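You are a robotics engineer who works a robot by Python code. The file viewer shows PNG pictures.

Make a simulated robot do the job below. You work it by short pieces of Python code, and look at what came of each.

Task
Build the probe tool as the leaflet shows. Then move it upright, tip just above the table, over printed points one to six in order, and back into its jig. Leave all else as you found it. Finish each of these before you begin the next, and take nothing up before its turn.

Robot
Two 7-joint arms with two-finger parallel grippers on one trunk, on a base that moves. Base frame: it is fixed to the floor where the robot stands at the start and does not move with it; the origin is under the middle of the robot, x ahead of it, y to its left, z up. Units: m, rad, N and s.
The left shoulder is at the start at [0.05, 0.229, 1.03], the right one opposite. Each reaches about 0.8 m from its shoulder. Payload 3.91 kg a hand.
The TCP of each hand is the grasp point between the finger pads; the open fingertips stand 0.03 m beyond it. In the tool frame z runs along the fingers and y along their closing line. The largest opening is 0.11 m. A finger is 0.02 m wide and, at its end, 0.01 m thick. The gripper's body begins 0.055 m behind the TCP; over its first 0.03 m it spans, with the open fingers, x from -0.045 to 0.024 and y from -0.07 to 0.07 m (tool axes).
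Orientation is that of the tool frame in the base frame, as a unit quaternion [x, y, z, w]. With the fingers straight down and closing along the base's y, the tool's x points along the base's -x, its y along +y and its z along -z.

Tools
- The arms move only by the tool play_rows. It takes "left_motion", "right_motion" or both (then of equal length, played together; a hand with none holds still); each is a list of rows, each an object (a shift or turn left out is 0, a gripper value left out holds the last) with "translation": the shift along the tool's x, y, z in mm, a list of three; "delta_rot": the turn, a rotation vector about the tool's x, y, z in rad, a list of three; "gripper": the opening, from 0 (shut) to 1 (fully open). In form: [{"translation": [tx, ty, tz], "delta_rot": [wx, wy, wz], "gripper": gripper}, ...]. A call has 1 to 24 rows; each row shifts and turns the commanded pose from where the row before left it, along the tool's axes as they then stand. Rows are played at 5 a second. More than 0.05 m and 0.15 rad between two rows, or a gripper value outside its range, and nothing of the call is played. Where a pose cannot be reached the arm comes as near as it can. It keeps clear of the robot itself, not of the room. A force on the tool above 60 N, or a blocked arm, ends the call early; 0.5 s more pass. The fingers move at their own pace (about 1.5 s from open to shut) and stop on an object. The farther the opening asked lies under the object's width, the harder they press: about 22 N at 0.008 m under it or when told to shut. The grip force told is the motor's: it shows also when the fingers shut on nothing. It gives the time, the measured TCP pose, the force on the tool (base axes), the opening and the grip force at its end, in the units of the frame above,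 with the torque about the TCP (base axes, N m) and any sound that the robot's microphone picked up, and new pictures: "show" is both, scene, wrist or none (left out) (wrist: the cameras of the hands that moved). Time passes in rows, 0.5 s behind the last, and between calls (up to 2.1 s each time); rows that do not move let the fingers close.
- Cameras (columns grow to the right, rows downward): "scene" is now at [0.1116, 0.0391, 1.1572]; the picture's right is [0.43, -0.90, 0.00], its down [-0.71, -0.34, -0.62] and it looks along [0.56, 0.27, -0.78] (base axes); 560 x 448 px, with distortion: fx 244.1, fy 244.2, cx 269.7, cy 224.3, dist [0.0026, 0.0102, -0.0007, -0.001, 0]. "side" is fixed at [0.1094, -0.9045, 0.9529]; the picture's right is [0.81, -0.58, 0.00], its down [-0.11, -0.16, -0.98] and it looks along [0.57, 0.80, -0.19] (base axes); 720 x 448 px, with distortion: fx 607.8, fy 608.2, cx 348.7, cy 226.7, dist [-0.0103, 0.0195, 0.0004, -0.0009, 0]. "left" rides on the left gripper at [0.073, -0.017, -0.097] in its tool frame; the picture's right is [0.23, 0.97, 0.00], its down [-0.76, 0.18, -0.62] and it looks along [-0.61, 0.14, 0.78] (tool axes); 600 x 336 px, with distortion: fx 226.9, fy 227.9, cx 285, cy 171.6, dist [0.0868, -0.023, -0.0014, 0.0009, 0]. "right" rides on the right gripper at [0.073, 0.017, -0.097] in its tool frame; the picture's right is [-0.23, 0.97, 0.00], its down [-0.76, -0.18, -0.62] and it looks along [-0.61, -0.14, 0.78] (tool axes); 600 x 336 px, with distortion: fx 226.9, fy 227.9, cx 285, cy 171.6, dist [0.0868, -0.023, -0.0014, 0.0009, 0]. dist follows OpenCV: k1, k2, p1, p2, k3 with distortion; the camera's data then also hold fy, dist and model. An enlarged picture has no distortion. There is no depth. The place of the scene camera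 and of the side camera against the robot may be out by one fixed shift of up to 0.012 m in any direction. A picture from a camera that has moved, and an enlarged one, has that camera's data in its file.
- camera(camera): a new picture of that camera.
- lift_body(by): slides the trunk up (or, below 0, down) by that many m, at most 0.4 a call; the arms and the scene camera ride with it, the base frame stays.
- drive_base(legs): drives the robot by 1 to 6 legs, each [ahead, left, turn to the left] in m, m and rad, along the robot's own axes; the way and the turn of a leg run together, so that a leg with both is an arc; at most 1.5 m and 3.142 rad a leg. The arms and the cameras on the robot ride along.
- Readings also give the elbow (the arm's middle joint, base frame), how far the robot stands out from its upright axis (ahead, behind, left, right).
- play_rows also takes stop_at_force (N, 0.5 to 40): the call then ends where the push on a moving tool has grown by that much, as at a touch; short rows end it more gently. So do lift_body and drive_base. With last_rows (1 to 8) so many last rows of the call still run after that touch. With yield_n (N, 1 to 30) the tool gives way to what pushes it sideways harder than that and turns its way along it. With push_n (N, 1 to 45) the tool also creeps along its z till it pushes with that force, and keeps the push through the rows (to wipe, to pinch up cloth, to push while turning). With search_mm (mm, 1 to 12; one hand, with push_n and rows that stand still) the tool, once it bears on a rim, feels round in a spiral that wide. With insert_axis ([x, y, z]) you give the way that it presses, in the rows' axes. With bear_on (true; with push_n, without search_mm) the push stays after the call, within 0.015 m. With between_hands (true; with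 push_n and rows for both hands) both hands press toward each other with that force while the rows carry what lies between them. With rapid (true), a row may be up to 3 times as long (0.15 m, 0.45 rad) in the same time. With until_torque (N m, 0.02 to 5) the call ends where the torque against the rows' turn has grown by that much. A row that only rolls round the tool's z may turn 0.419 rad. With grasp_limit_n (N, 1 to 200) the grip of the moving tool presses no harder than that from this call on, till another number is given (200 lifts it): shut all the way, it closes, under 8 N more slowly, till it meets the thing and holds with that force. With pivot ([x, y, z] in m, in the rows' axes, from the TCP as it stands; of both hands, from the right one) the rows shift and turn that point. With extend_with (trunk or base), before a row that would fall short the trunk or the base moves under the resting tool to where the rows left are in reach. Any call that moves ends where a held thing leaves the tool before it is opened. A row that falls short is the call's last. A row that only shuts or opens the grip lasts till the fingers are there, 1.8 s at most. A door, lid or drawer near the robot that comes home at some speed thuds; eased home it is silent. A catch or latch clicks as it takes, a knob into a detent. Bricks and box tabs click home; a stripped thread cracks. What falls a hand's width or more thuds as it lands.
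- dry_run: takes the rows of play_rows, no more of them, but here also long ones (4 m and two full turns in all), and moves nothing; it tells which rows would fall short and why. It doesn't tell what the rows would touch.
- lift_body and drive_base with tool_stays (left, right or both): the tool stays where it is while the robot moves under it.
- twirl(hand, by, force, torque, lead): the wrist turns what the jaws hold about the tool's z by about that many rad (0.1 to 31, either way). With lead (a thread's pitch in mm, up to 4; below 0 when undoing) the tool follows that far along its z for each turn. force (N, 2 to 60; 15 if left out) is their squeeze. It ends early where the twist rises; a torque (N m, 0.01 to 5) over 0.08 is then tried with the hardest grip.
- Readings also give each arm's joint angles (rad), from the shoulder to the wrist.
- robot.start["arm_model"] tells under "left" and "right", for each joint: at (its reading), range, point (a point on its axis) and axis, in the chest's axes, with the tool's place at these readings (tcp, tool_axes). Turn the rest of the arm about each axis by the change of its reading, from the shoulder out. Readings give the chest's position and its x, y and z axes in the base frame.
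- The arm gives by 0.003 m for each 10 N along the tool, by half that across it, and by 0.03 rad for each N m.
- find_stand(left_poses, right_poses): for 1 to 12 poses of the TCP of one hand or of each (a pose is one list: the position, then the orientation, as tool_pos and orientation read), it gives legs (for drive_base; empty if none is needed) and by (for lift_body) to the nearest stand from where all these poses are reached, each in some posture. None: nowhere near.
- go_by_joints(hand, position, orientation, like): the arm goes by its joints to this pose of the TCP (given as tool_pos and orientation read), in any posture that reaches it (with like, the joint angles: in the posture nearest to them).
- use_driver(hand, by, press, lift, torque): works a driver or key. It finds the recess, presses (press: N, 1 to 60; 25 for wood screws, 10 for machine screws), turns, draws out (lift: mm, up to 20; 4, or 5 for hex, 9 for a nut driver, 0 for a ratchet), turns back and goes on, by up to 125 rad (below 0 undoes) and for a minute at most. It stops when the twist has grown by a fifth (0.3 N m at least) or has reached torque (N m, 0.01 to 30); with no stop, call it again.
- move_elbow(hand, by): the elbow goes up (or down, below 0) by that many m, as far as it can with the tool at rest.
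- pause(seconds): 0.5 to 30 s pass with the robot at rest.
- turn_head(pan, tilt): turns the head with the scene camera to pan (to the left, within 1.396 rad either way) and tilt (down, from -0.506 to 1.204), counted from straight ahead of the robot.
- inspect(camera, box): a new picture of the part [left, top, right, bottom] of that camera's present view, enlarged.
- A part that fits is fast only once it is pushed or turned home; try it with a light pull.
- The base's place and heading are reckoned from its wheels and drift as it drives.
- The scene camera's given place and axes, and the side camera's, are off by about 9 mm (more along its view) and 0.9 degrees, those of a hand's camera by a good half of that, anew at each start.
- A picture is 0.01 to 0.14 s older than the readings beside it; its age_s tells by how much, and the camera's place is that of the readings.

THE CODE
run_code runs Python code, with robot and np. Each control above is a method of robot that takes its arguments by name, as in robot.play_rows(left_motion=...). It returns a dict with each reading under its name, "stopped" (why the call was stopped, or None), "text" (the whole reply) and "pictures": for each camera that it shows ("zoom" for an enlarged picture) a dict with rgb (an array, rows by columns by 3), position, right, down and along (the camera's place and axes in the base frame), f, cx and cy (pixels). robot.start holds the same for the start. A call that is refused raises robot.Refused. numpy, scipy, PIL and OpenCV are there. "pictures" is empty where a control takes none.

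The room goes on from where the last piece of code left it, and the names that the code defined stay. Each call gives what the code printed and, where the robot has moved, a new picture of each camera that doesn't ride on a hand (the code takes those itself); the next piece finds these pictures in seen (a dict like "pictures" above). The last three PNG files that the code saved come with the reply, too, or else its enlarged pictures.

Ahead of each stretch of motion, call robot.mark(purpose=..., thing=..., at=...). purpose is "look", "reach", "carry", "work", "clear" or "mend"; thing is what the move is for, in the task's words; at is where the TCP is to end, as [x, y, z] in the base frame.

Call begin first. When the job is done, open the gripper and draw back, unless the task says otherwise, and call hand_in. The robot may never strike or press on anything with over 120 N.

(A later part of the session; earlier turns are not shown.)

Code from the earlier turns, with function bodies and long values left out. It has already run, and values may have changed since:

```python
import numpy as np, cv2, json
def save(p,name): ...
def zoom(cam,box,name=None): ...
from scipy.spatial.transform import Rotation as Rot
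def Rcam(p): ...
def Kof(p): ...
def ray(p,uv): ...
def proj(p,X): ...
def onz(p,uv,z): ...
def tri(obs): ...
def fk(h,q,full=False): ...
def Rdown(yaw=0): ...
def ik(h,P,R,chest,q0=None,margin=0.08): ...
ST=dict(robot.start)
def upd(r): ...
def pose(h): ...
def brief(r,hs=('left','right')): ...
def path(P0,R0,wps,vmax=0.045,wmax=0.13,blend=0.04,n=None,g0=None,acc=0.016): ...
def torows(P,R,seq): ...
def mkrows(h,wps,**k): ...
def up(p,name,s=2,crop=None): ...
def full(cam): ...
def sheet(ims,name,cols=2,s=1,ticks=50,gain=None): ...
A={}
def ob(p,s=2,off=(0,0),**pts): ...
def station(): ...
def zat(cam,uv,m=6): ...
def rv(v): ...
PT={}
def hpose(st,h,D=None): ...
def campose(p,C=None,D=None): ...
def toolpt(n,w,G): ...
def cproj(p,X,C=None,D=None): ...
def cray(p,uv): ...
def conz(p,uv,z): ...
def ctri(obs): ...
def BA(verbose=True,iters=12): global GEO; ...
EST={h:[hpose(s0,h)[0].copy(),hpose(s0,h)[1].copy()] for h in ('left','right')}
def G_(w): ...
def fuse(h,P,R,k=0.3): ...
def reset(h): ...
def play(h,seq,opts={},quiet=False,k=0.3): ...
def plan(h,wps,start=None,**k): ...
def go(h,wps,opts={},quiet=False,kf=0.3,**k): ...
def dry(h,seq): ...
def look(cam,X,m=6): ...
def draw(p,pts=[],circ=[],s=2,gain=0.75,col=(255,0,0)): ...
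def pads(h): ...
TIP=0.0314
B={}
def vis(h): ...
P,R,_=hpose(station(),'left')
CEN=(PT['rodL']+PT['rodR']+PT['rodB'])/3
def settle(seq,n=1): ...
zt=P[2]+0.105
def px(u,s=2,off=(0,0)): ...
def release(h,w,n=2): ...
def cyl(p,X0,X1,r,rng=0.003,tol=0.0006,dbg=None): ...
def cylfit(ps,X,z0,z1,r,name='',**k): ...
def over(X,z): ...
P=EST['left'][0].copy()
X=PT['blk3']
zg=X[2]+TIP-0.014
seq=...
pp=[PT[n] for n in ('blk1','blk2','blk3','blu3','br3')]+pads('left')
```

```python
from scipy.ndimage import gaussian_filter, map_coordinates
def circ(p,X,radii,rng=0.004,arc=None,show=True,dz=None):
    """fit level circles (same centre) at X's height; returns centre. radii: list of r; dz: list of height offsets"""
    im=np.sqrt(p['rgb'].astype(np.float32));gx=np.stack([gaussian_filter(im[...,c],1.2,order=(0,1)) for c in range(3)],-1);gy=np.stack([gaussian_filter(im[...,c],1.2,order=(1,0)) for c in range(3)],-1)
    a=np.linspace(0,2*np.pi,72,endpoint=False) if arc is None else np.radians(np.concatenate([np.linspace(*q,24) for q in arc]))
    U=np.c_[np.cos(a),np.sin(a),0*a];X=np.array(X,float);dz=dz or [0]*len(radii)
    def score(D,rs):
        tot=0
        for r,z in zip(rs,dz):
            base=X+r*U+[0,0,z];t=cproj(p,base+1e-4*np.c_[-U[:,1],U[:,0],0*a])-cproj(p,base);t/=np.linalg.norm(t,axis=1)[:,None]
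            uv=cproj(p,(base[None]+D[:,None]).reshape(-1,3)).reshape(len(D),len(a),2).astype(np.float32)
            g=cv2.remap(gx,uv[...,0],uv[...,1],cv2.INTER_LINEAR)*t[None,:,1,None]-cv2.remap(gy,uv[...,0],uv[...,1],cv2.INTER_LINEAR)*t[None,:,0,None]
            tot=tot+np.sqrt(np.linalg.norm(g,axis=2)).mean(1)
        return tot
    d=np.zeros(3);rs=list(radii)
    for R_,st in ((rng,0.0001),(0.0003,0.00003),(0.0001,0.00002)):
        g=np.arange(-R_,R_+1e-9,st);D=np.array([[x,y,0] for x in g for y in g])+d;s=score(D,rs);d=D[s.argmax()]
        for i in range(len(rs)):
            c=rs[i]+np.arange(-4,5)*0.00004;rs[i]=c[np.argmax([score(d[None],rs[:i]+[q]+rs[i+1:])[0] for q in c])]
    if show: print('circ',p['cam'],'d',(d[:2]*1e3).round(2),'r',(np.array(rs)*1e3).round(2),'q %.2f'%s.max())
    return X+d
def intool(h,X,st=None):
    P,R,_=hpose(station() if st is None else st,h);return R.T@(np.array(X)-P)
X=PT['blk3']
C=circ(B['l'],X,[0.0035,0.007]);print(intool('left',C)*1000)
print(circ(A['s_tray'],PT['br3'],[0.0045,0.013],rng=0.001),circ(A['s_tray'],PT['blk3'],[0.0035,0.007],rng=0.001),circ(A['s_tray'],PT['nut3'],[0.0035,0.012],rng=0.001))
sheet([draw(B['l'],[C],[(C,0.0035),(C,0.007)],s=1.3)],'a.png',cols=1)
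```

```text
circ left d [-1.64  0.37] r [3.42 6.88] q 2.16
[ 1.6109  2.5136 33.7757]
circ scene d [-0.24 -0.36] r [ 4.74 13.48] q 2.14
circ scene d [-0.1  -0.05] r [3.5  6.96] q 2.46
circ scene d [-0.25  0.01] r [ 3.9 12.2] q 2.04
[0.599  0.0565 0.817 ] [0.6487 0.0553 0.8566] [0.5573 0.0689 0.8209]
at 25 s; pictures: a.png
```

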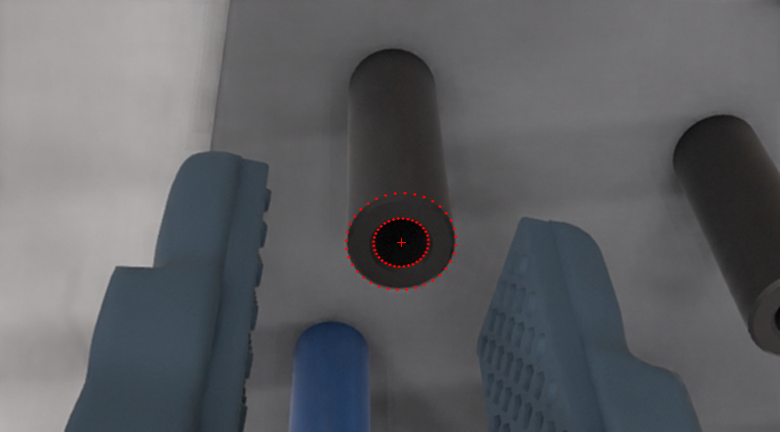

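```python
P=EST['left'][0].copy()
seq=plan('left',[(P+[-0.0006,0.0018,-0.018],Rdown(),G_(0.022))],vmax=0.012,acc=0.006)
play('left',seq,k=0)
B['l']=look('left',X,4);C=circ(B['l'],X,[0.0035]);print(intool('left',C)*1000)
play('left',[(EST['left'][0],EST['left'][1],0.0)],k=0)
B['l']=look('left',X,4);C=circ(B['l'],X,[0.0035]);print(intool('left',C)*1000)
B['d']=look('side',X)
sheet([draw(B['l'],[C],[(C,0.0035),(C,0.007)],s=1.2),draw(B['d'],pads('left'),s=1)],'a.png',cols=2)
```

```text
4 rows; read-aim mm [-0.7 -1.8 -2.3] mrad [-2. -2. -2.]
t 25.8 stopped: None
  left [0.6475 0.0554 0.8717] yaw -0.1 tilt [ 2. -2.] F [0.1, -0.2, 0.3] T [0.0, 0.0, -0.02] w 0.0227 g 0.1
   left joints allow a turn about the tool's z of: [4.363, -1.92]
circ left d [-0.78 -0.37] r [3.42] q 1.01
[-0.4922 -0.3597 15.0856]
1 rows; read-aim mm [ 0.5 -0.3  0.2] mrad [0. 0. 0.]
t 26.3 stopped: None
  left [0.648  0.0551 0.8719] yaw -0.1 tilt [ 2. -2.] F [-0.6, -0.5, 0.3] T [0.02, -0.01, 0.0] w 0.0132 g 22.2
   left joints allow a turn about the tool's z of: [4.363, -1.92]
circ left d [-0.7  -0.48] r [3.38] q 0.84
[-0.0714 -0.1701 15.2844]
at 26 s; pictures: scene, side, a.png
```

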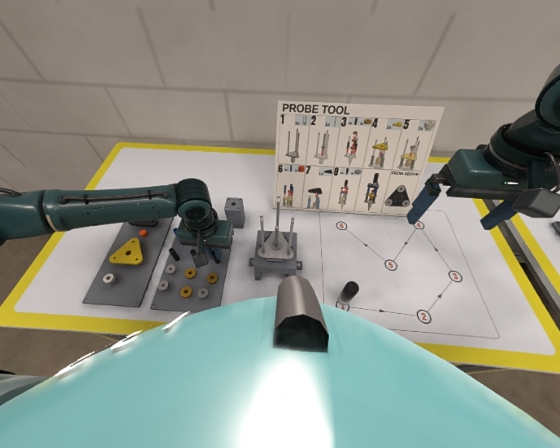

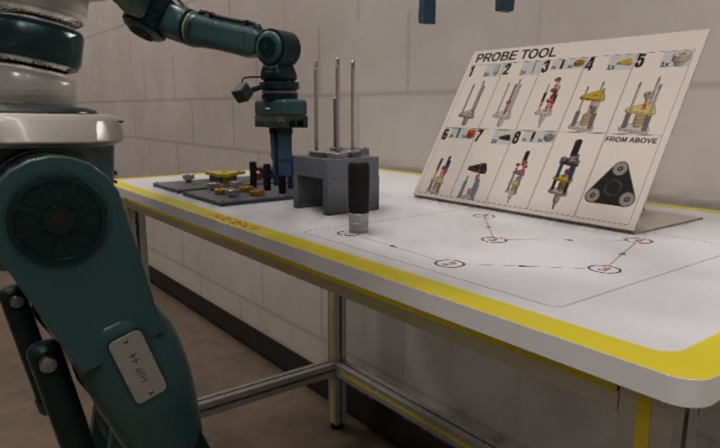

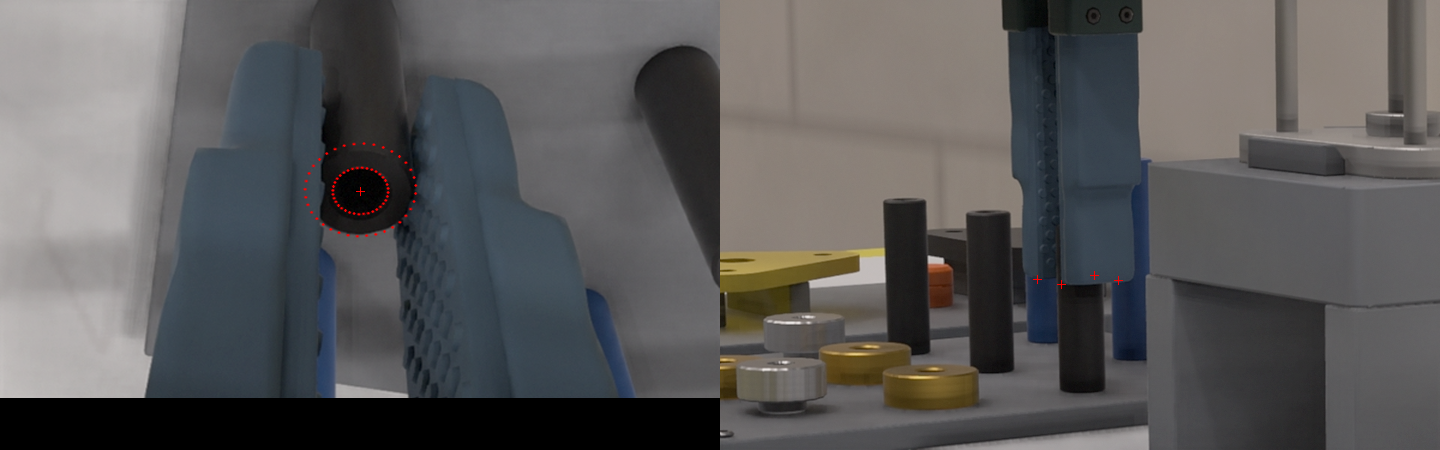

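```python
def fuse(h,P,R,k=0.3):
    Pm,Rm=pose(h);dp=Pm-P;dr=Rot.from_matrix(Rm@R.T).as_rotvec()
    if np.linalg.norm(dp)>0.006 or np.linalg.norm(dr)>0.02: k=1.0
    EST[h]=[P+k*dp,rv(k*dr)@R];return dp,dr
ZROD=1.0324
def carry(T,z,h='left',R=None,top=0.022,off=(0,0)):
    P=EST[h][0].copy();T=np.array([T[0]+off[0],T[1]+off[1],z]);d=T-P;d[2]=0;d/=np.linalg.norm(d)
    seq=plan(h,[(P+[0,0,0.04],),(over(P+0.012*d,z+top),),(T+[0,0,top],Rdown() if R is None else R),(T,)],blend=[0.02,0.07,0.02],vmax=0.04,acc=0.009)
    return play(h,settle(seq),k=0)
def sleeve_check(rod,L,ztop_tool,name='a.png'):
    P,R,_=hpose(station(),'left');T=PT[rod];zb=P[2]-ztop_tool-L
    B['s']=look('scene',T+[0,0,0.005]);B['d']=look('side',T+[0,0,0.008]);B['l']=look('left',T+[0,0,0.005])
    ps=[B['s'],B['d']]
    a=cylfit(ps,P+R@[0,0,ztop_tool+L],zb+0.003,zb+0.016,0.007,'sleeve',rng=0.004)
    b=cylfit(ps,T,T[2]-0.04,T[2]-0.02,0.003,'rod',rng=0.0015)
    nl,dl,rl,_=cyl(B['l'],over(a,zb+0.002),over(a,zb+0.012),0.007);nr,dr_,rr,_=cyl(B['l'],over(b,T[2]-0.04),over(b,T[2]-0.02),0.003)
    print('rod - sleeve mm',((b-a)*1e3).round(2),' hand cam lateral: %.2f (r %.2f %.2f) n'%((dr_-dl+nl[:2]@(b-a))*1e3,rl*1e3,rr*1e3),nl.round(2))
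    cc=[(over(a,zb),0.007),(over(b,T[2]),0.0018)]
    sheet([draw(B[k],[],cc,s=1)[:,max(0,B[k]['rgb'].shape[1]//2-200):][:,:400] for k in 'sdl'],name,cols=3)
    return b-a
zc=ZROD+0.0653+0.003
robot.mark(purpose='carry',thing='black sleeve',at=list(over(PT['rodB'],0.985)))
carry(PT['rodB'],zc,off=(0.0005,-0.0015))
d=sleeve_check('rodB',0.05,0.0153)
```

```text
16 rows; read-aim mm [ 0.6 -1.4 -0.3] mrad [-2.  2.  0.]
t 29.8 stopped: None
  left [ 0.6959 -0.101   1.1004] yaw 0.0 tilt [-2. -2.] F [0.6, 0.0, 0.6] T [-0.02, -0.02, -0.03] w 0.0131 g 21.7
   left joints allow a turn about the tool's z of: [4.363, -1.571]
sleeve  scene d-0.08 r6.72 q0.46; side d-0.73 r6.82 q0.73; -> [ 0.6966 -0.1012] res [0. 0.]
rod  scene d-0.28 r3.07 q0.11; side d-0.28 r2.92 q0.32; -> [ 0.6949 -0.0984] res [0. 0.]
rod - sleeve mm [-1.69  2.76]  hand cam lateral: 3.03 (r 7.02 3.00) n [-0.26  0.97  0.  ]
at 30 s; pictures: scene, side, a.png
```

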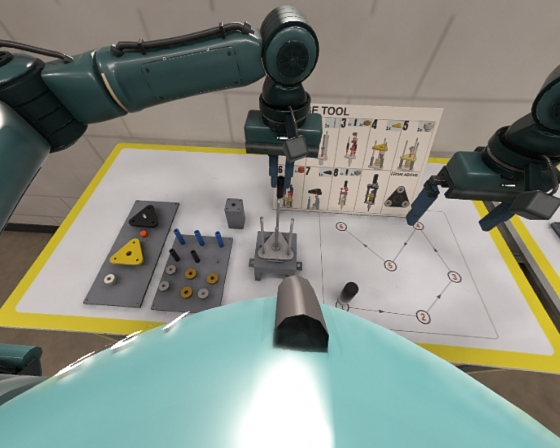

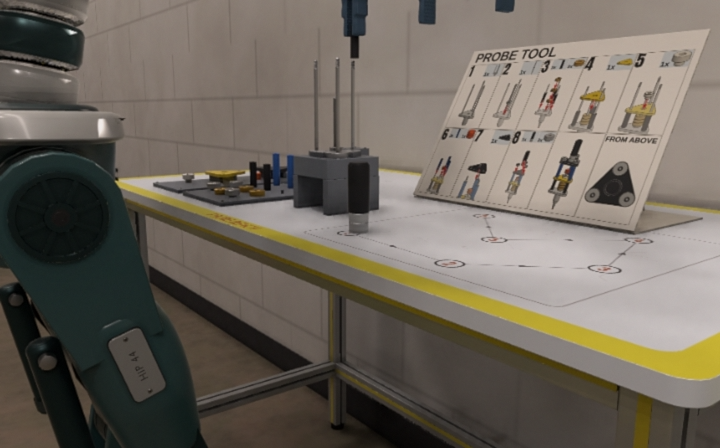

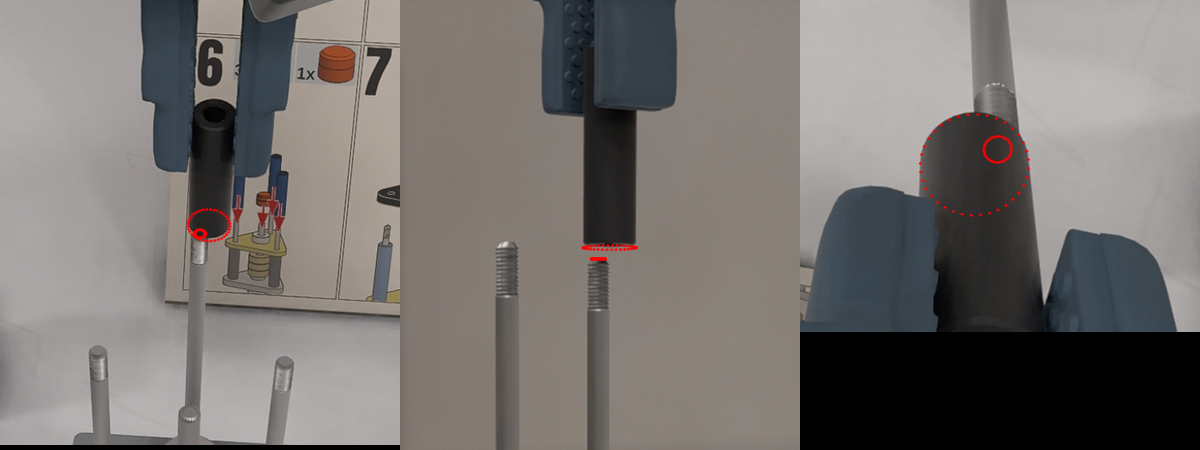

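```python
def nudge(d,dz=0,h='left',R=None,n=2):
    P=EST[h][0].copy();R0=EST[h][1];R1=R0 if R is None else R;D=np.array([d[0],d[1],dz])
    return play(h,[(P+D*(i+1)/n,R1,None) for i in range(n)],k=0)
nudge([-0.0016,0.0027],-0.0015)
d=sleeve_check('rodB',0.05,0.0153)
```

```text
2 rows; read-aim mm [ 0.1 -1.1 -0.7] mrad [-2.  0.  0.]
t 30.5 stopped: None
  left [ 0.6938 -0.098   1.0985] yaw -0.0 tilt [ 0. -2.] F [-0.4, -0.2, -1.0] T [-0.01, 0.01, 0.03] w 0.0131 g 22.0
   left joints allow a turn about the tool's z of: [4.363, -1.571]
sleeve  scene d0.05 r6.85 q0.63; side d-0.38 r6.82 q0.75; -> [ 0.6943 -0.0981] res [-0. -0.]
rod  scene d-0.33 r3.07 q0.12; side d-0.28 r2.92 q0.32; -> [ 0.6949 -0.0985] res [-0. -0.]
rod - sleeve mm [ 0.59 -0.41]  hand cam lateral: -0.62 (r 7.00 2.97) n [-0.26  0.97  0.  ]
at 30 s; pictures: scene, side, a.png
```

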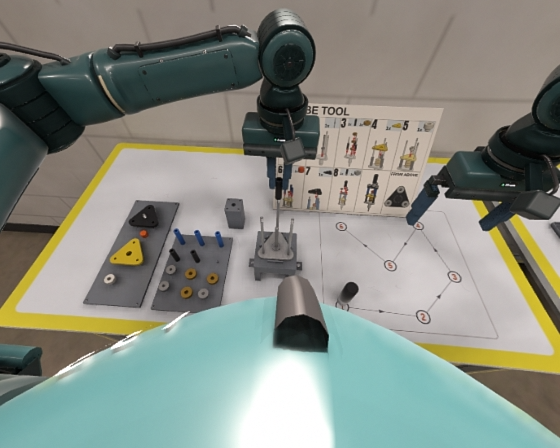

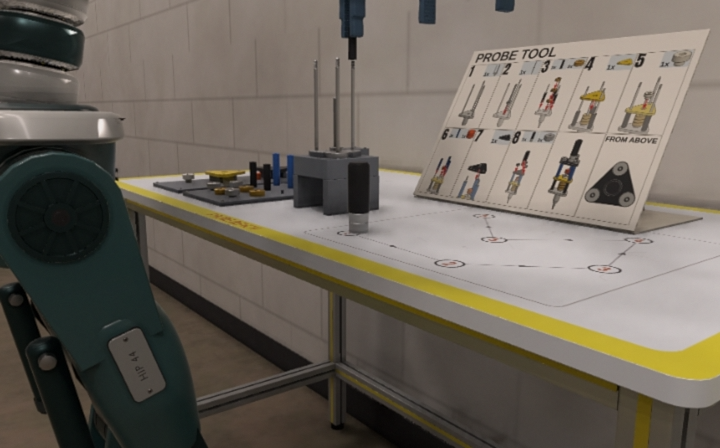

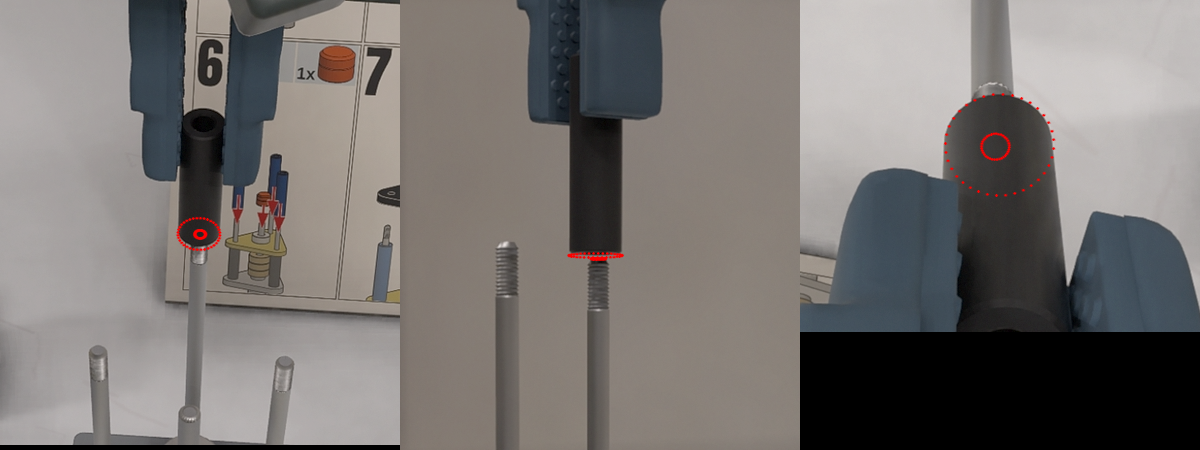

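```python
def slide(d,zend,h='left',F=6,first=0.002):
    P=EST[h][0].copy();R=EST[h][1];P1=P+[d[0],d[1],-first*0.4];dzr=P[2]-pose(h)[0][2]
    seq=[(P1,R,None)]+plan(h,[(over(P1,zend+dzr),)],start=(P1,R,None),vmax=0.01,acc=0.003)
    return play(h,seq,dict(stop_at_force=F),k=0)
r=slide([0.0004,-0.0003],0.984)
B['d']=look('side',over(CEN,0.965),3);sheet([draw(B['d'],s=1)],'a.png',cols=1)
```

```text
16 rows; read-aim mm [-0.6 -0.5 99.6] mrad [-2.  0.  0.]
t 32.3 stopped: stopped in row 5 (left hand): the force on the tool changed by as much as was asked; the commanded pose now lies on the row's line, as far along as the tool got
  left [ 0.6935 -0.0977  1.0843] yaw -0.0 tilt [ 0. -2.] F [0.1, -0.4, -0.3] T [0.01, -0.02, -0.01] w 0.0131 g 21.9
   left joints allow a turn about the tool's z of: [4.363, -1.571] | stopped in row 5 (left hand): the force on the tool changed by as much as was asked; the commanded pose now lies on the row's line, as far along as the tool got
at 32 s; pictures: scene, side, a.png
```

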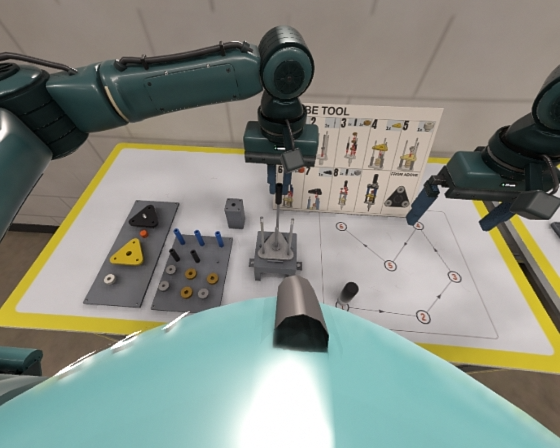

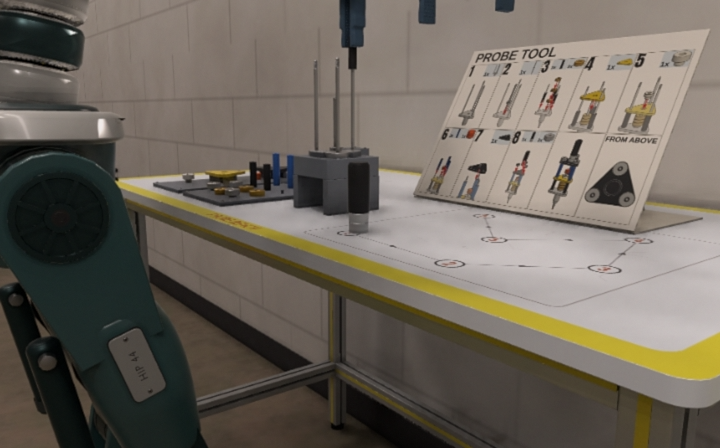

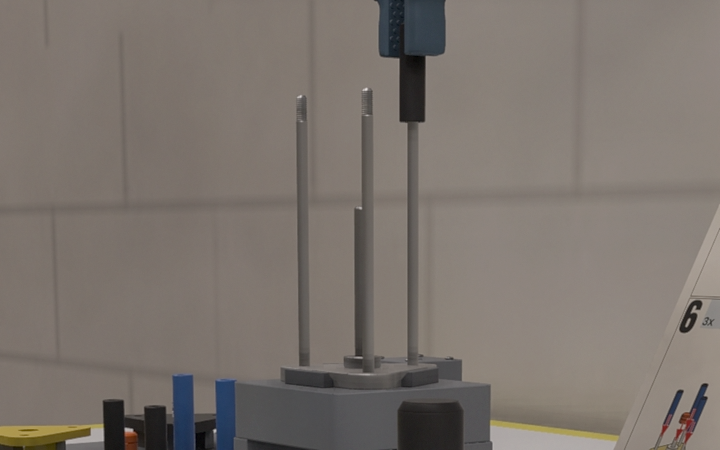

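```python
def sleeve_check2(rod,L,ztop_tool,name='a.png'):
    P,R,_=hpose(station(),'left');T=PT[rod];zb=P[2]-ztop_tool-L;W=over(T,zb)
    B['s']=look('scene',W);B['d']=look('side',W+[0,0,0.01]);B['l']=look('left',W)
    ps=[B['s'],B['d']]
    a=cylfit(ps,P+R@[0,0,ztop_tool+L],zb+0.003,zb+0.012,0.007,'sleeve low',rng=0.004)
    a2=cylfit(ps,a,zb+0.022,zb+0.030,0.007,'sleeve up',rng=0.002)
    b=cylfit(ps,T,zb-0.035,zb-0.012,0.003,'rod',rng=0.0015)
    print('rod - sleeve mm',((b-a)*1e3).round(2),'tilt mrad',((a2-a)/0.0185*1e3).round(0))
    cc=[(over(a,zb),0.007)]
    sheet([draw(B[k],[],cc,s=1)[:,max(0,B[k]['rgb'].shape[1]//2-200):][:,:400] for k in 'sdl'],name,cols=3)
    return b-a
d=sleeve_check2('rodB',0.05,0.0153)
```

```text
sleeve low  scene d-0.63 r6.87 q0.56; side d-1.10 r6.85 q0.75; -> [ 0.6944 -0.0984] res [0. 0.]
sleeve up  scene d0.12 r6.72 q0.42; side d-0.08 r6.82 q0.75; -> [ 0.6946 -0.0983] res [0. 0.]
rod  scene d-0.25 r3.05 q0.11; side d-0.20 r2.90 q0.32; -> [ 0.6949 -0.0984] res [0. 0.]
rod - sleeve mm [0.43 0.02] tilt mrad [10.  7.]
at 32 s; pictures: a.png
```

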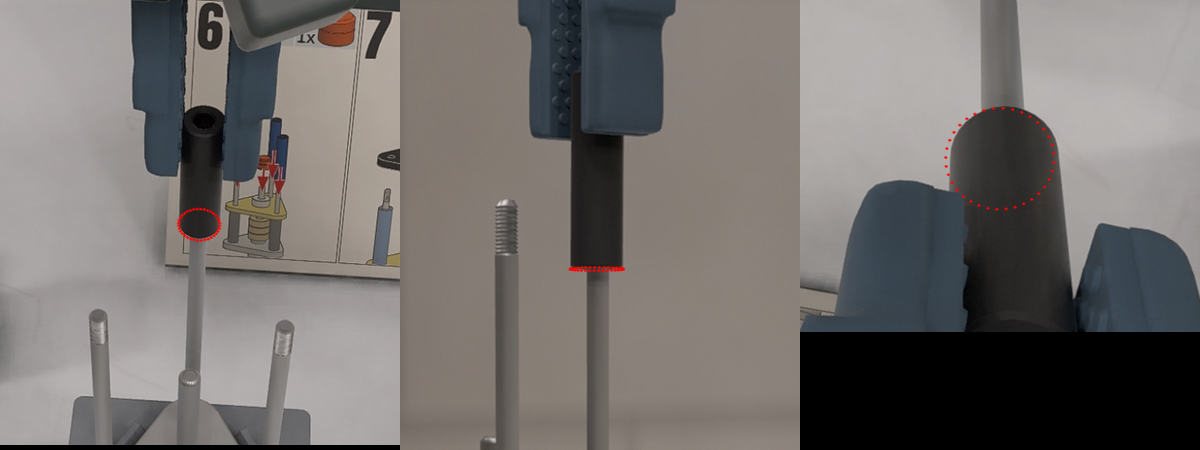

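```python
r=slide([0.0005,0.0],0.984,first=0.0005)
B['d']=look('side',over(CEN,0.965),3);sheet([draw(B['d'],s=1)],'a.png',cols=1)
```

```text
15 rows; read-aim mm [ 1.2 -0.9 -0.3] mrad [-0.  2. -0.]
t 37.2 stopped: None
  left [ 0.6952 -0.0986  0.9837] yaw 0.0 tilt [-2. -2.] F [-0.7, 0.1, -0.8] T [-0.02, 0.02, 0.01] w 0.0131 g 22.0
   left joints allow a turn about the tool's z of: [4.363, -1.92]
at 37 s; pictures: scene, side, a.png
```

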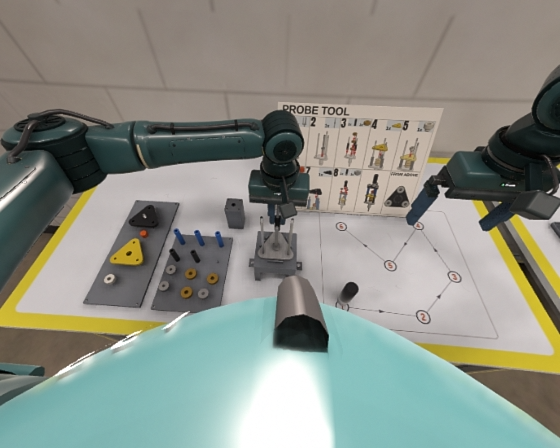

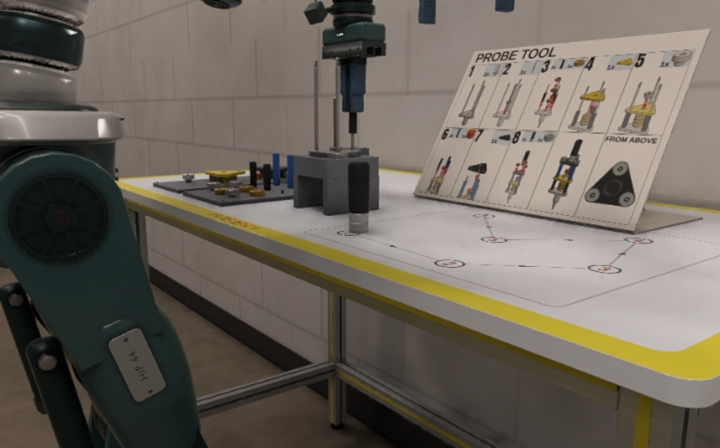

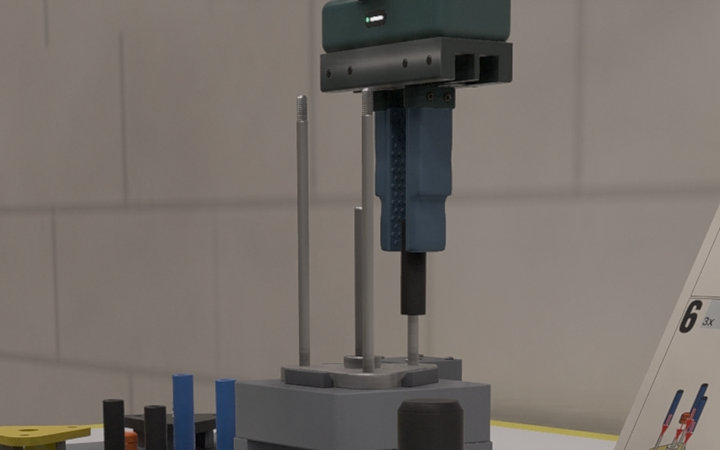

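```python
def leave_to(X,zpre,w0,w1,thing,h='left',R=None,zup=1.10,zg=None):
    P=EST[h][0].copy();d=np.array(X)-P;d[2]=0;d/=np.linalg.norm(d)
    robot.mark(purpose='reach',thing=thing,at=[float(v) for v in over(X,zpre if zg is None else zg)])
    R=Rdown() if R is None else R
    seq=plan(h,[(over(P,zup),None,G_(w0)),(over(np.array(X)-0.012*d,zup-0.01),R,G_(w1)),(over(X,zpre+0.04),),(over(X,zpre),)],blend=[0.025,0.08,0.02],vmax=0.04,acc=0.011)
    return play(h,settle(seq),k=0.5)
def letgo(w,thing,h='left',zup=1.10,n=1):
    robot.mark(purpose='clear',thing=thing,at=[float(v) for v in over(EST[h][0],zup)])
    return play(h,release(h,w,n),k=0,quiet=True)
def grab(X,radii,depth,wmid,h='left',key='l',lim=0.004):
    B[key]=look(h,X,4);C=circ(B[key],X,radii);P,R,_=hpose(station(),h);d=C-(P+R@[0,0,P[2]-C[2]]);print('part - hand mm',(d*1e3).round(2))
    assert np.abs(d).max()<lim
    dz=(X[2]+TIP-depth)-P[2];E=EST[h][0]+[d[0],d[1],dz]
    seq=plan(h,[(E,None,G_(wmid))],vmax=0.012,acc=0.006)
    play(h,seq+[(seq[-1][0],seq[-1][1],0.0)],k=0.5)
    B[key]=look(h,X,4);C=circ(B[key],X,radii[:1]);t=intool(h,C);print('in tool',(t*1e3).round(2));return t,C
letgo(0.026,'black sleeve')
X=PT['blk2']
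leave_to(X,X[2]+TIP+0.004,0.026,0.03,'black sleeve',zg=X[2]+TIP-0.015)
t,C=grab(X,[0.0035,0.007],0.015,0.022)
B['d']=look('side',over(CEN,0.93),4)
sheet([draw(B['l'],[C],[(C,0.0035)],s=1),draw(B['d'],s=1)],'b.png',cols=2)
assert 0.012<ST['left_grip_width']<0.0145
robot.mark(purpose='carry',thing='black sleeve',at=list(over(PT['rodR'],0.985)))
carry(PT['rodR'],ZROD+0.05+t[2]+0.003)
d=sleeve_check('rodR',0.05,t[2])
```

```text
17 rows; read-aim mm [-0.1  0.9 -0.8] mrad [-2.  0. -2.]
t 41.2 stopped: None
  left [0.6475 0.1112 0.8912] yaw -0.1 tilt [-0. -2.] F [0.1, 0.9, 0.4] T [0.01, 0.05, -0.03] w 0.03 g 0.0
   left joints allow a turn about the tool's z of: [4.189, -2.094]
circ left d [-1.77  0.6 ] r [3.38 6.84] q 2.27
part - hand mm [-1.69 -0.25 -0.  ]
5 rows; read-aim mm [ 1.2 -0.5  0.9] mrad [-1.  0. -1.]
t 42.8 stopped: None
  left [0.647  0.11   0.8743] yaw -0.1 tilt [-0. -2.] F [-0.1, -0.3, 0.2] T [-0.03, -0.03, -0.03] w 0.0127 g 21.7
   left joints allow a turn about the tool's z of: [4.189, -2.094]
circ left d [-0.83 -0.65] r [3.42] q 0.96
in tool [ 0.25 -0.33 17.7 ]
18 rows; read-aim mm [ 0.5 -1.3 -2.2] mrad [ 2.  2. -4.]
t 46.6 stopped: None
  left [ 0.6451 -0.1304  1.1009] yaw -0.2 tilt [-2.  2.] F [-0.4, 0.6, 0.0] T [0.0, 0.0, 0.01] w 0.0126 g 22.1
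   left joints allow a turn about the tool's z of: [4.538, -1.396]
sleeve  scene d0.10 r6.85 q0.61; side d-1.10 r6.85 q0.74; -> [ 0.6463 -0.1302] res [-0.  0.]
rod  scene d0.47 r2.92 q0.36; side d-0.23 r2.92 q0.28; -> [ 0.6451 -0.1286] res [0. 0.]
rod - sleeve mm [-1.18  1.63]  hand cam lateral: 1.76 (r 7.12 3.05) n [-0.26  0.97  0.  ]
at 47 s; pictures: scene, side, b.png, a.png
```

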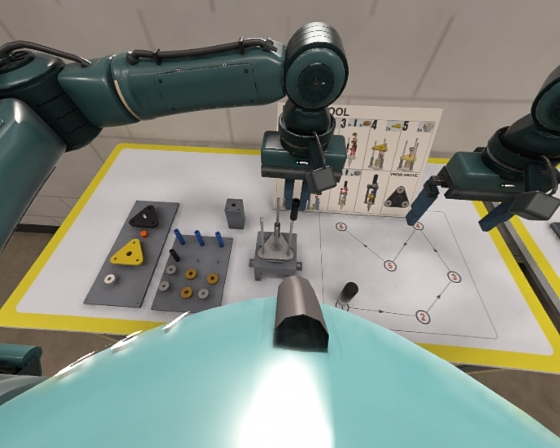

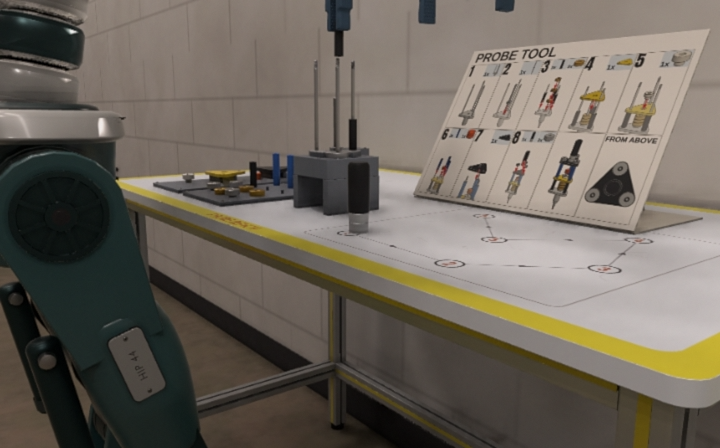

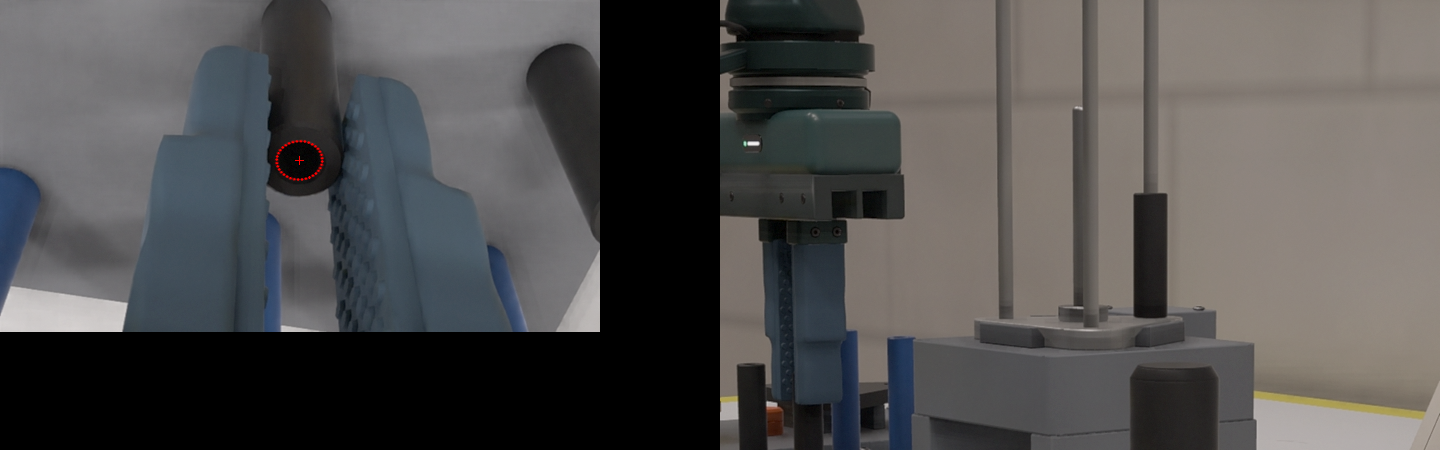

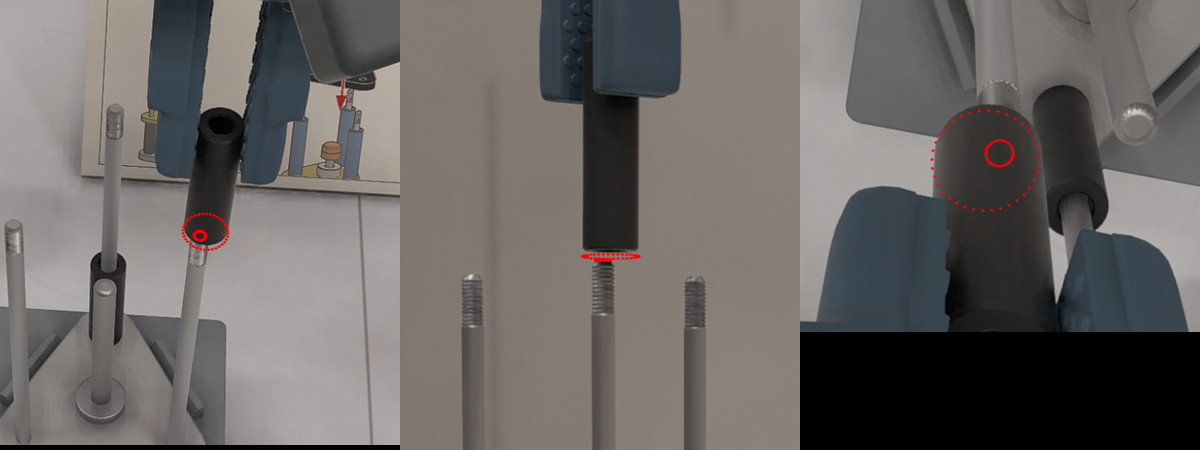

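```python
def start_on(d,down,h='left',F=5):
    P=EST[h][0].copy();R=EST[h][1];D=np.array([d[0],d[1],0])
    seq=[(P+0.6*D+[0,0,-0.0004],R,None),(P+D+[0,0,-0.0012],R,None)]
    n=int(np.ceil((down-0.0012)/0.003))
    seq+=[(P+D+[0,0,-0.0012-(down-0.0012)*(i+1)/n],R,None) for i in range(n)]
    return play(h,seq,dict(stop_at_force=F),k=0)
r=start_on(0.8*d,0.009)
d=sleeve_check2('rodR',0.05,t[2]-0.0015)
if not r['stopped'] and np.abs(d).max()<0.001:
    r=slide(d*0.9,0.984)
```

```text
5 rows; read-aim mm [ 0.3  0.1 -0.2] mrad [ 2.  2. -4.]
t 48.1 stopped: None
  left [ 0.6439 -0.1277  1.0939] yaw -0.2 tilt [-2.  2.] F [-0.1, -0.3, 0.4] T [-0.04, 0.01, -0.03] w 0.0126 g 22.0
   left joints allow a turn about the tool's z of: [4.538, -1.396]
sleeve low  scene d-0.63 r6.87 q0.63; side d-0.88 r6.82 q0.75; -> [ 0.6444 -0.1282] res [0. 0.]
sleeve up  scene d-0.43 r6.62 q0.36; side d-0.13 r6.82 q0.74; -> [ 0.6442 -0.1286] res [-0. -0.]
rod  scene d0.40 r2.95 q0.36; side d-0.13 r2.92 q0.30; -> [ 0.645  -0.1287] res [ 0. -0.]
rod - sleeve mm [ 0.58 -0.46] tilt mrad [ -7. -23.]
16 rows; read-aim mm [ -0.4   0.4 103.1] mrad [ 2.  2. -4.]
t 49.6 stopped: stopped in row 5 (left hand): the force on the tool changed by as much as was asked; the commanded pose now lies on the row's line, as far along as the tool got
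  left [ 0.6437 -0.1278  1.0873] yaw -0.2 tilt [-2.  2.] F [-0.1, 1.1, 0.1] T [0.01, -0.02, 0.0] w 0.0126 g 21.8
   left joints allow a turn about the tool's z of: [4.538, -1.396] | stopped in row 5 (left hand): the force on the tool changed by as much as was asked; the commanded pose now lies on the row's line, as far along as the tool got
at 50 s; pictures: scene, side, a.png
```

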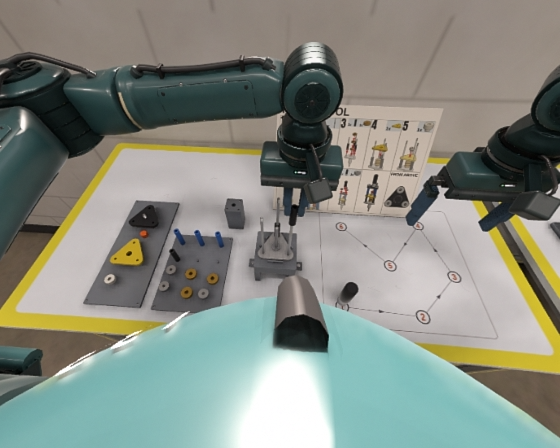

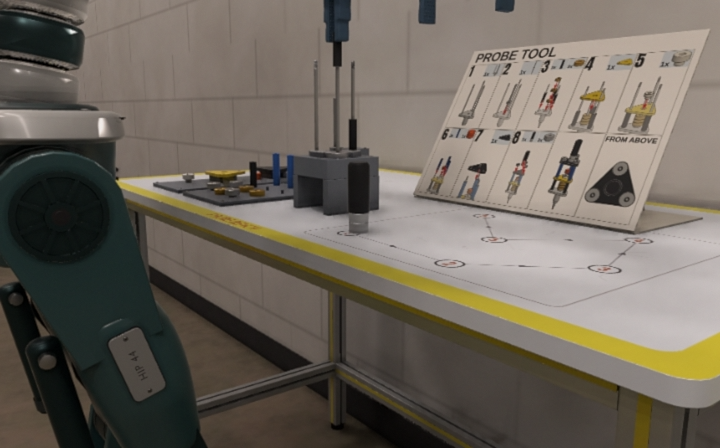

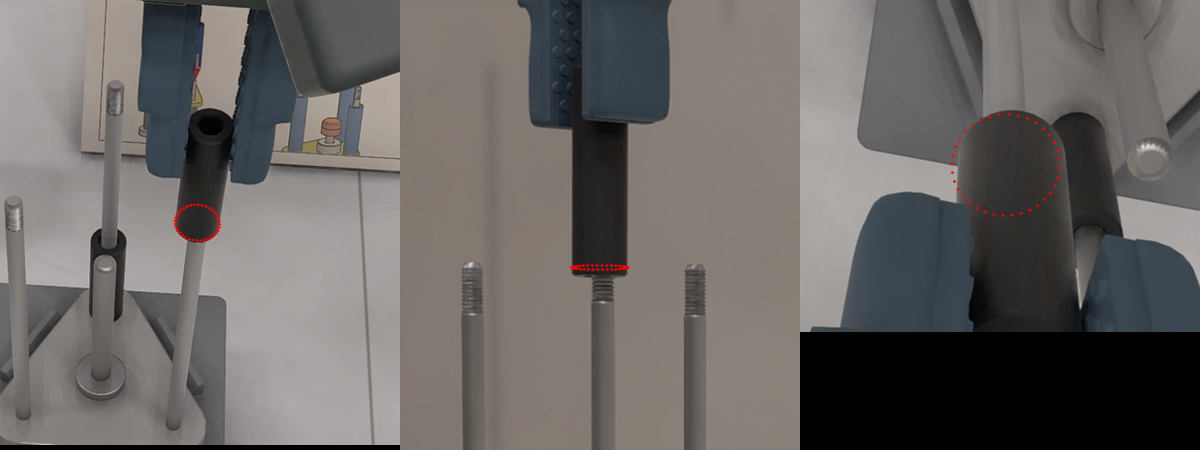

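```python
d=sleeve_check2('rodR',0.05,t[2])
if np.abs(d).max()<0.001:
    r=slide(d*1.2,0.984,first=0.0003)
B['d']=look('side',over(CEN,0.965),3);sheet([draw(B['d'],s=1)],'b.png',cols=1)
```

```text
sleeve low  scene d-1.28 r6.87 q0.68; side d-1.40 r6.85 q0.73; -> [ 0.6444 -0.129 ] res [0. 0.]
sleeve up  scene d-0.40 r6.70 q0.39; side d-0.13 r6.87 q0.77; -> [ 0.6442 -0.1294] res [-0.  0.]
rod  scene d0.55 r2.95 q0.34; side d-0.08 r2.92 q0.28; -> [ 0.645  -0.1285] res [ 0. -0.]
rod - sleeve mm [0.64 0.45] tilt mrad [ -6. -21.]
15 rows; read-aim mm [  0.2  -2.1 101.5] mrad [-0. -0.  0.]
t 50.9 stopped: stopped in row 4 (left hand): the force on the tool changed by as much as was asked; the commanded pose now lies on the row's line, as far along as the tool got
  left [ 0.6447 -0.1294  1.0855] yaw -0.2 tilt [-2.  2.] F [0.4, 0.1, 0.0] T [0.0, 0.03, -0.01] w 0.0126 g 22.2
   left joints allow a turn about the tool's z of: [4.538, -1.396] | stopped in row 4 (left hand): the force on the tool changed by as much as was asked; the commanded pose now lies on the row's line, as far along as the tool got
at 51 s; pictures: scene, side, a.png, b.png
```

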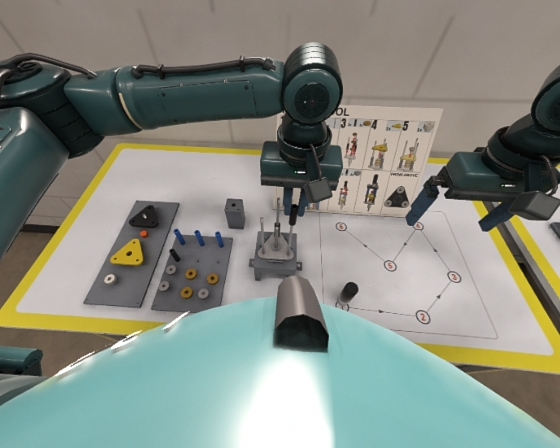

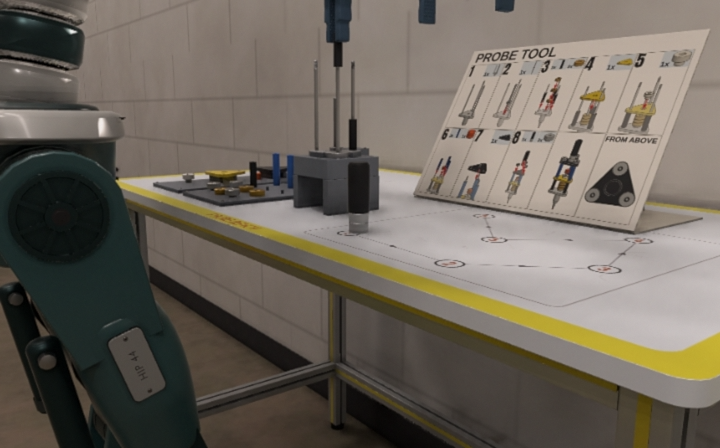

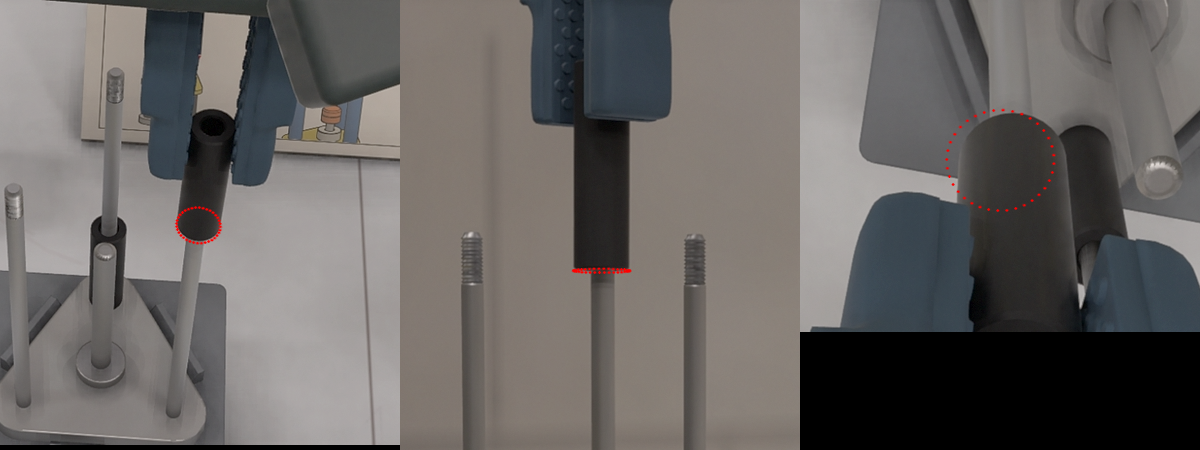

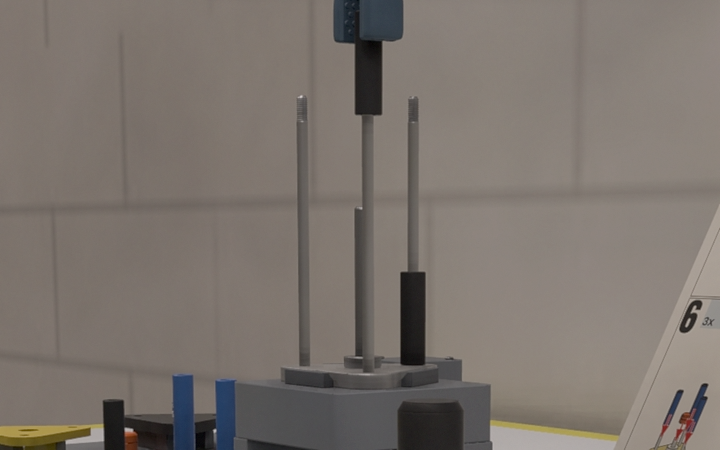

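```python
def rel(ps,Xa,za,ra,Xb,zb,rb,wts=None,rnga=0.003,rngb=0.002):
    """offset of cylinder b from cylinder a, each measured in the same pictures"""
    A_=[];b=[];txt=''
    for i,p in enumerate(ps):
        n,d,r1,q1=cyl(p,over(Xa,za[0]),over(Xa,za[1]),ra,rng=rnga);n2,d2,r2,q2=cyl(p,over(Xb,zb[0]),over(Xb,zb[1]),rb,rng=rngb)
        m=(n+n2)[:2]/2;m/=np.linalg.norm(m);e=d2-d+m@(np.array(Xb[:2])-np.array(Xa[:2]));w=wts[i] if wts else {'scene':0.4}.get(p['cam'],1)
        A_.append(m*w);b.append(e*w);txt+=' %s %.2f (r %.2f %.2f q %.2f %.2f);'%(p['cam'],e*1e3,r1*1e3,r2*1e3,q1,q2)
    A_=np.array(A_);b=np.array(b);d=np.linalg.lstsq(A_,b,rcond=None)[0];print(txt,'\n  => target - part mm',(d*1e3).round(2),'res',((A_@d-b)*1e3).round(2));return d
def scheck(rod,zb_tool,name='a.png',s=1.3):
    P,R,_=hpose(station(),'left');T=PT[rod];zb=P[2]-zb_tool;W=over(T,zb)
    B['s']=look('scene',W);B['d']=look('side',W+[0,0,0.005]);B['l']=look('left',W)
    zr=min(zb,T[2])
    d=rel([B['s'],B['d'],B['l']],P+R@[0,0,zb_tool],(zb+0.003,zb+0.011),0.007,T,(zr-0.04,zr-0.02),0.003,rnga=0.0035)
    if name: sheet([draw(B[k],s=s)[:,max(0,int(B[k]['rgb'].shape[1]*s)//2-200):][:,:400] for k in 'sdl'],name,cols=3)
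    return d
d=scheck('rodR',0.066,s=2)
```

```text
scene 0.13 (r 6.85 2.97 q 0.66 0.29); side 0.46 (r 6.82 2.95 q 0.72 0.25); left 0.18 (r 7.00 3.02 q 0.63 0.33); 
  => target - part mm [-0.49  0.07] res [-0.04 -0.01  0.02]
at 51 s; pictures: a.png
```

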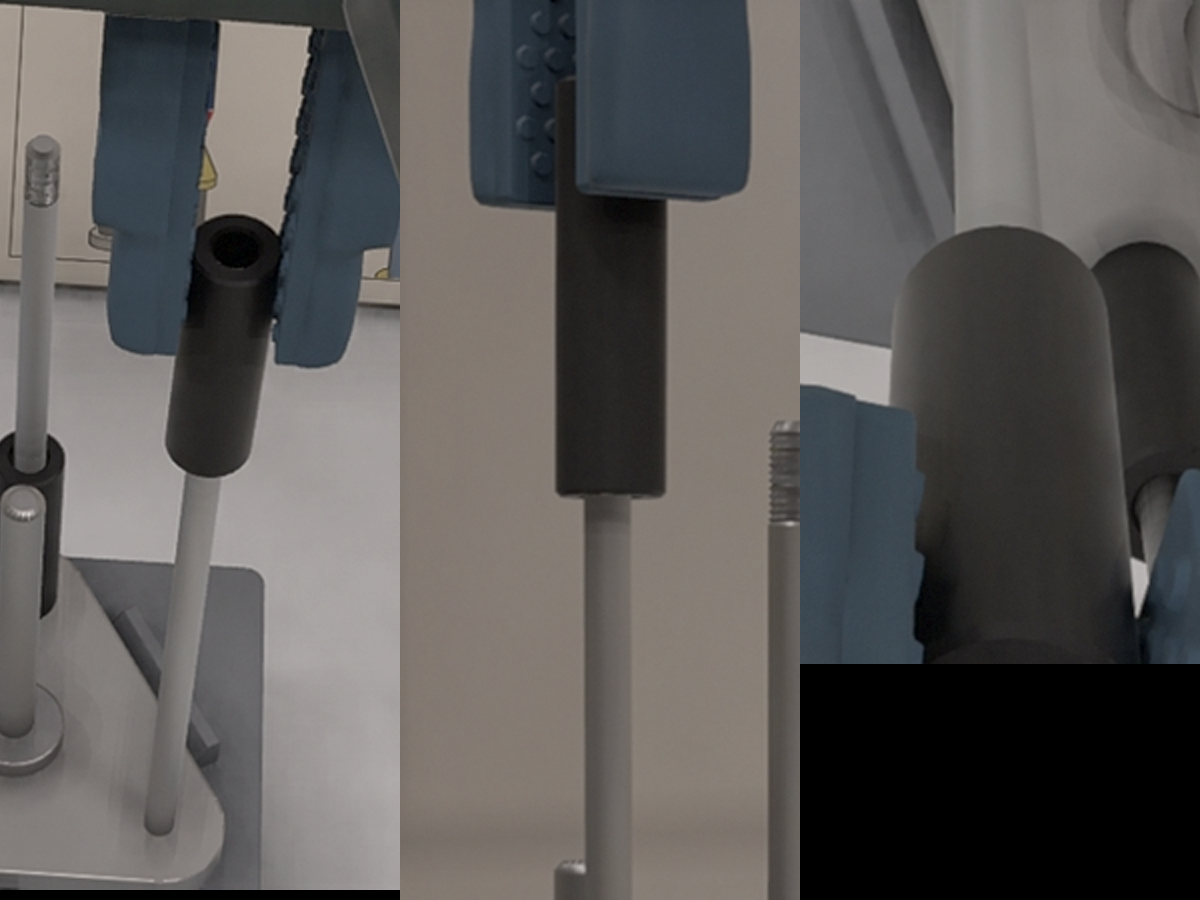

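```python
def feel(d=(0,0),h='left',F=8,mm=1.5,n=3,extra={}):
    P,R=EST[h]
    if np.abs(d).max()>0: nudge(d,0,h,n=1)
    r=upd(getattr(robot,'play_rows')(**{h+'_motion':[{}]*n},push_n=F,search_mm=mm,**extra));reset(h);brief(r,(h,));return r
r=feel((-0.00035,0.0),F=8,mm=1.5)
B['d']=look('side',over(CEN,0.965),3);sheet([draw(B['d'],s=1)],'b.png',cols=1)
```

```text
1 rows; read-aim mm [ 0.4  0.  -0.1] mrad [-0. -0.  0.]
t 51.1 stopped: None
  left [ 0.6448 -0.1294  1.0854] yaw -0.2 tilt [-2.  2.] F [0.6, -0.6, 0.2] T [-0.01, 0.01, 0.03] w 0.0126 g 22.3
   left joints allow a turn about the tool's z of: [4.538, -1.396]
t 63.3 stopped: None
  left [ 0.6451 -0.1278  1.0072] yaw -0.2 tilt [-2.  2.] F [-0.3, -0.2, -0.4] T [0.0, 0.0, 0.02] w 0.0126 g 22.2
   left joints allow a turn about the tool's z of: [4.538, -1.571]
at 63 s; pictures: scene, side, b.png
```

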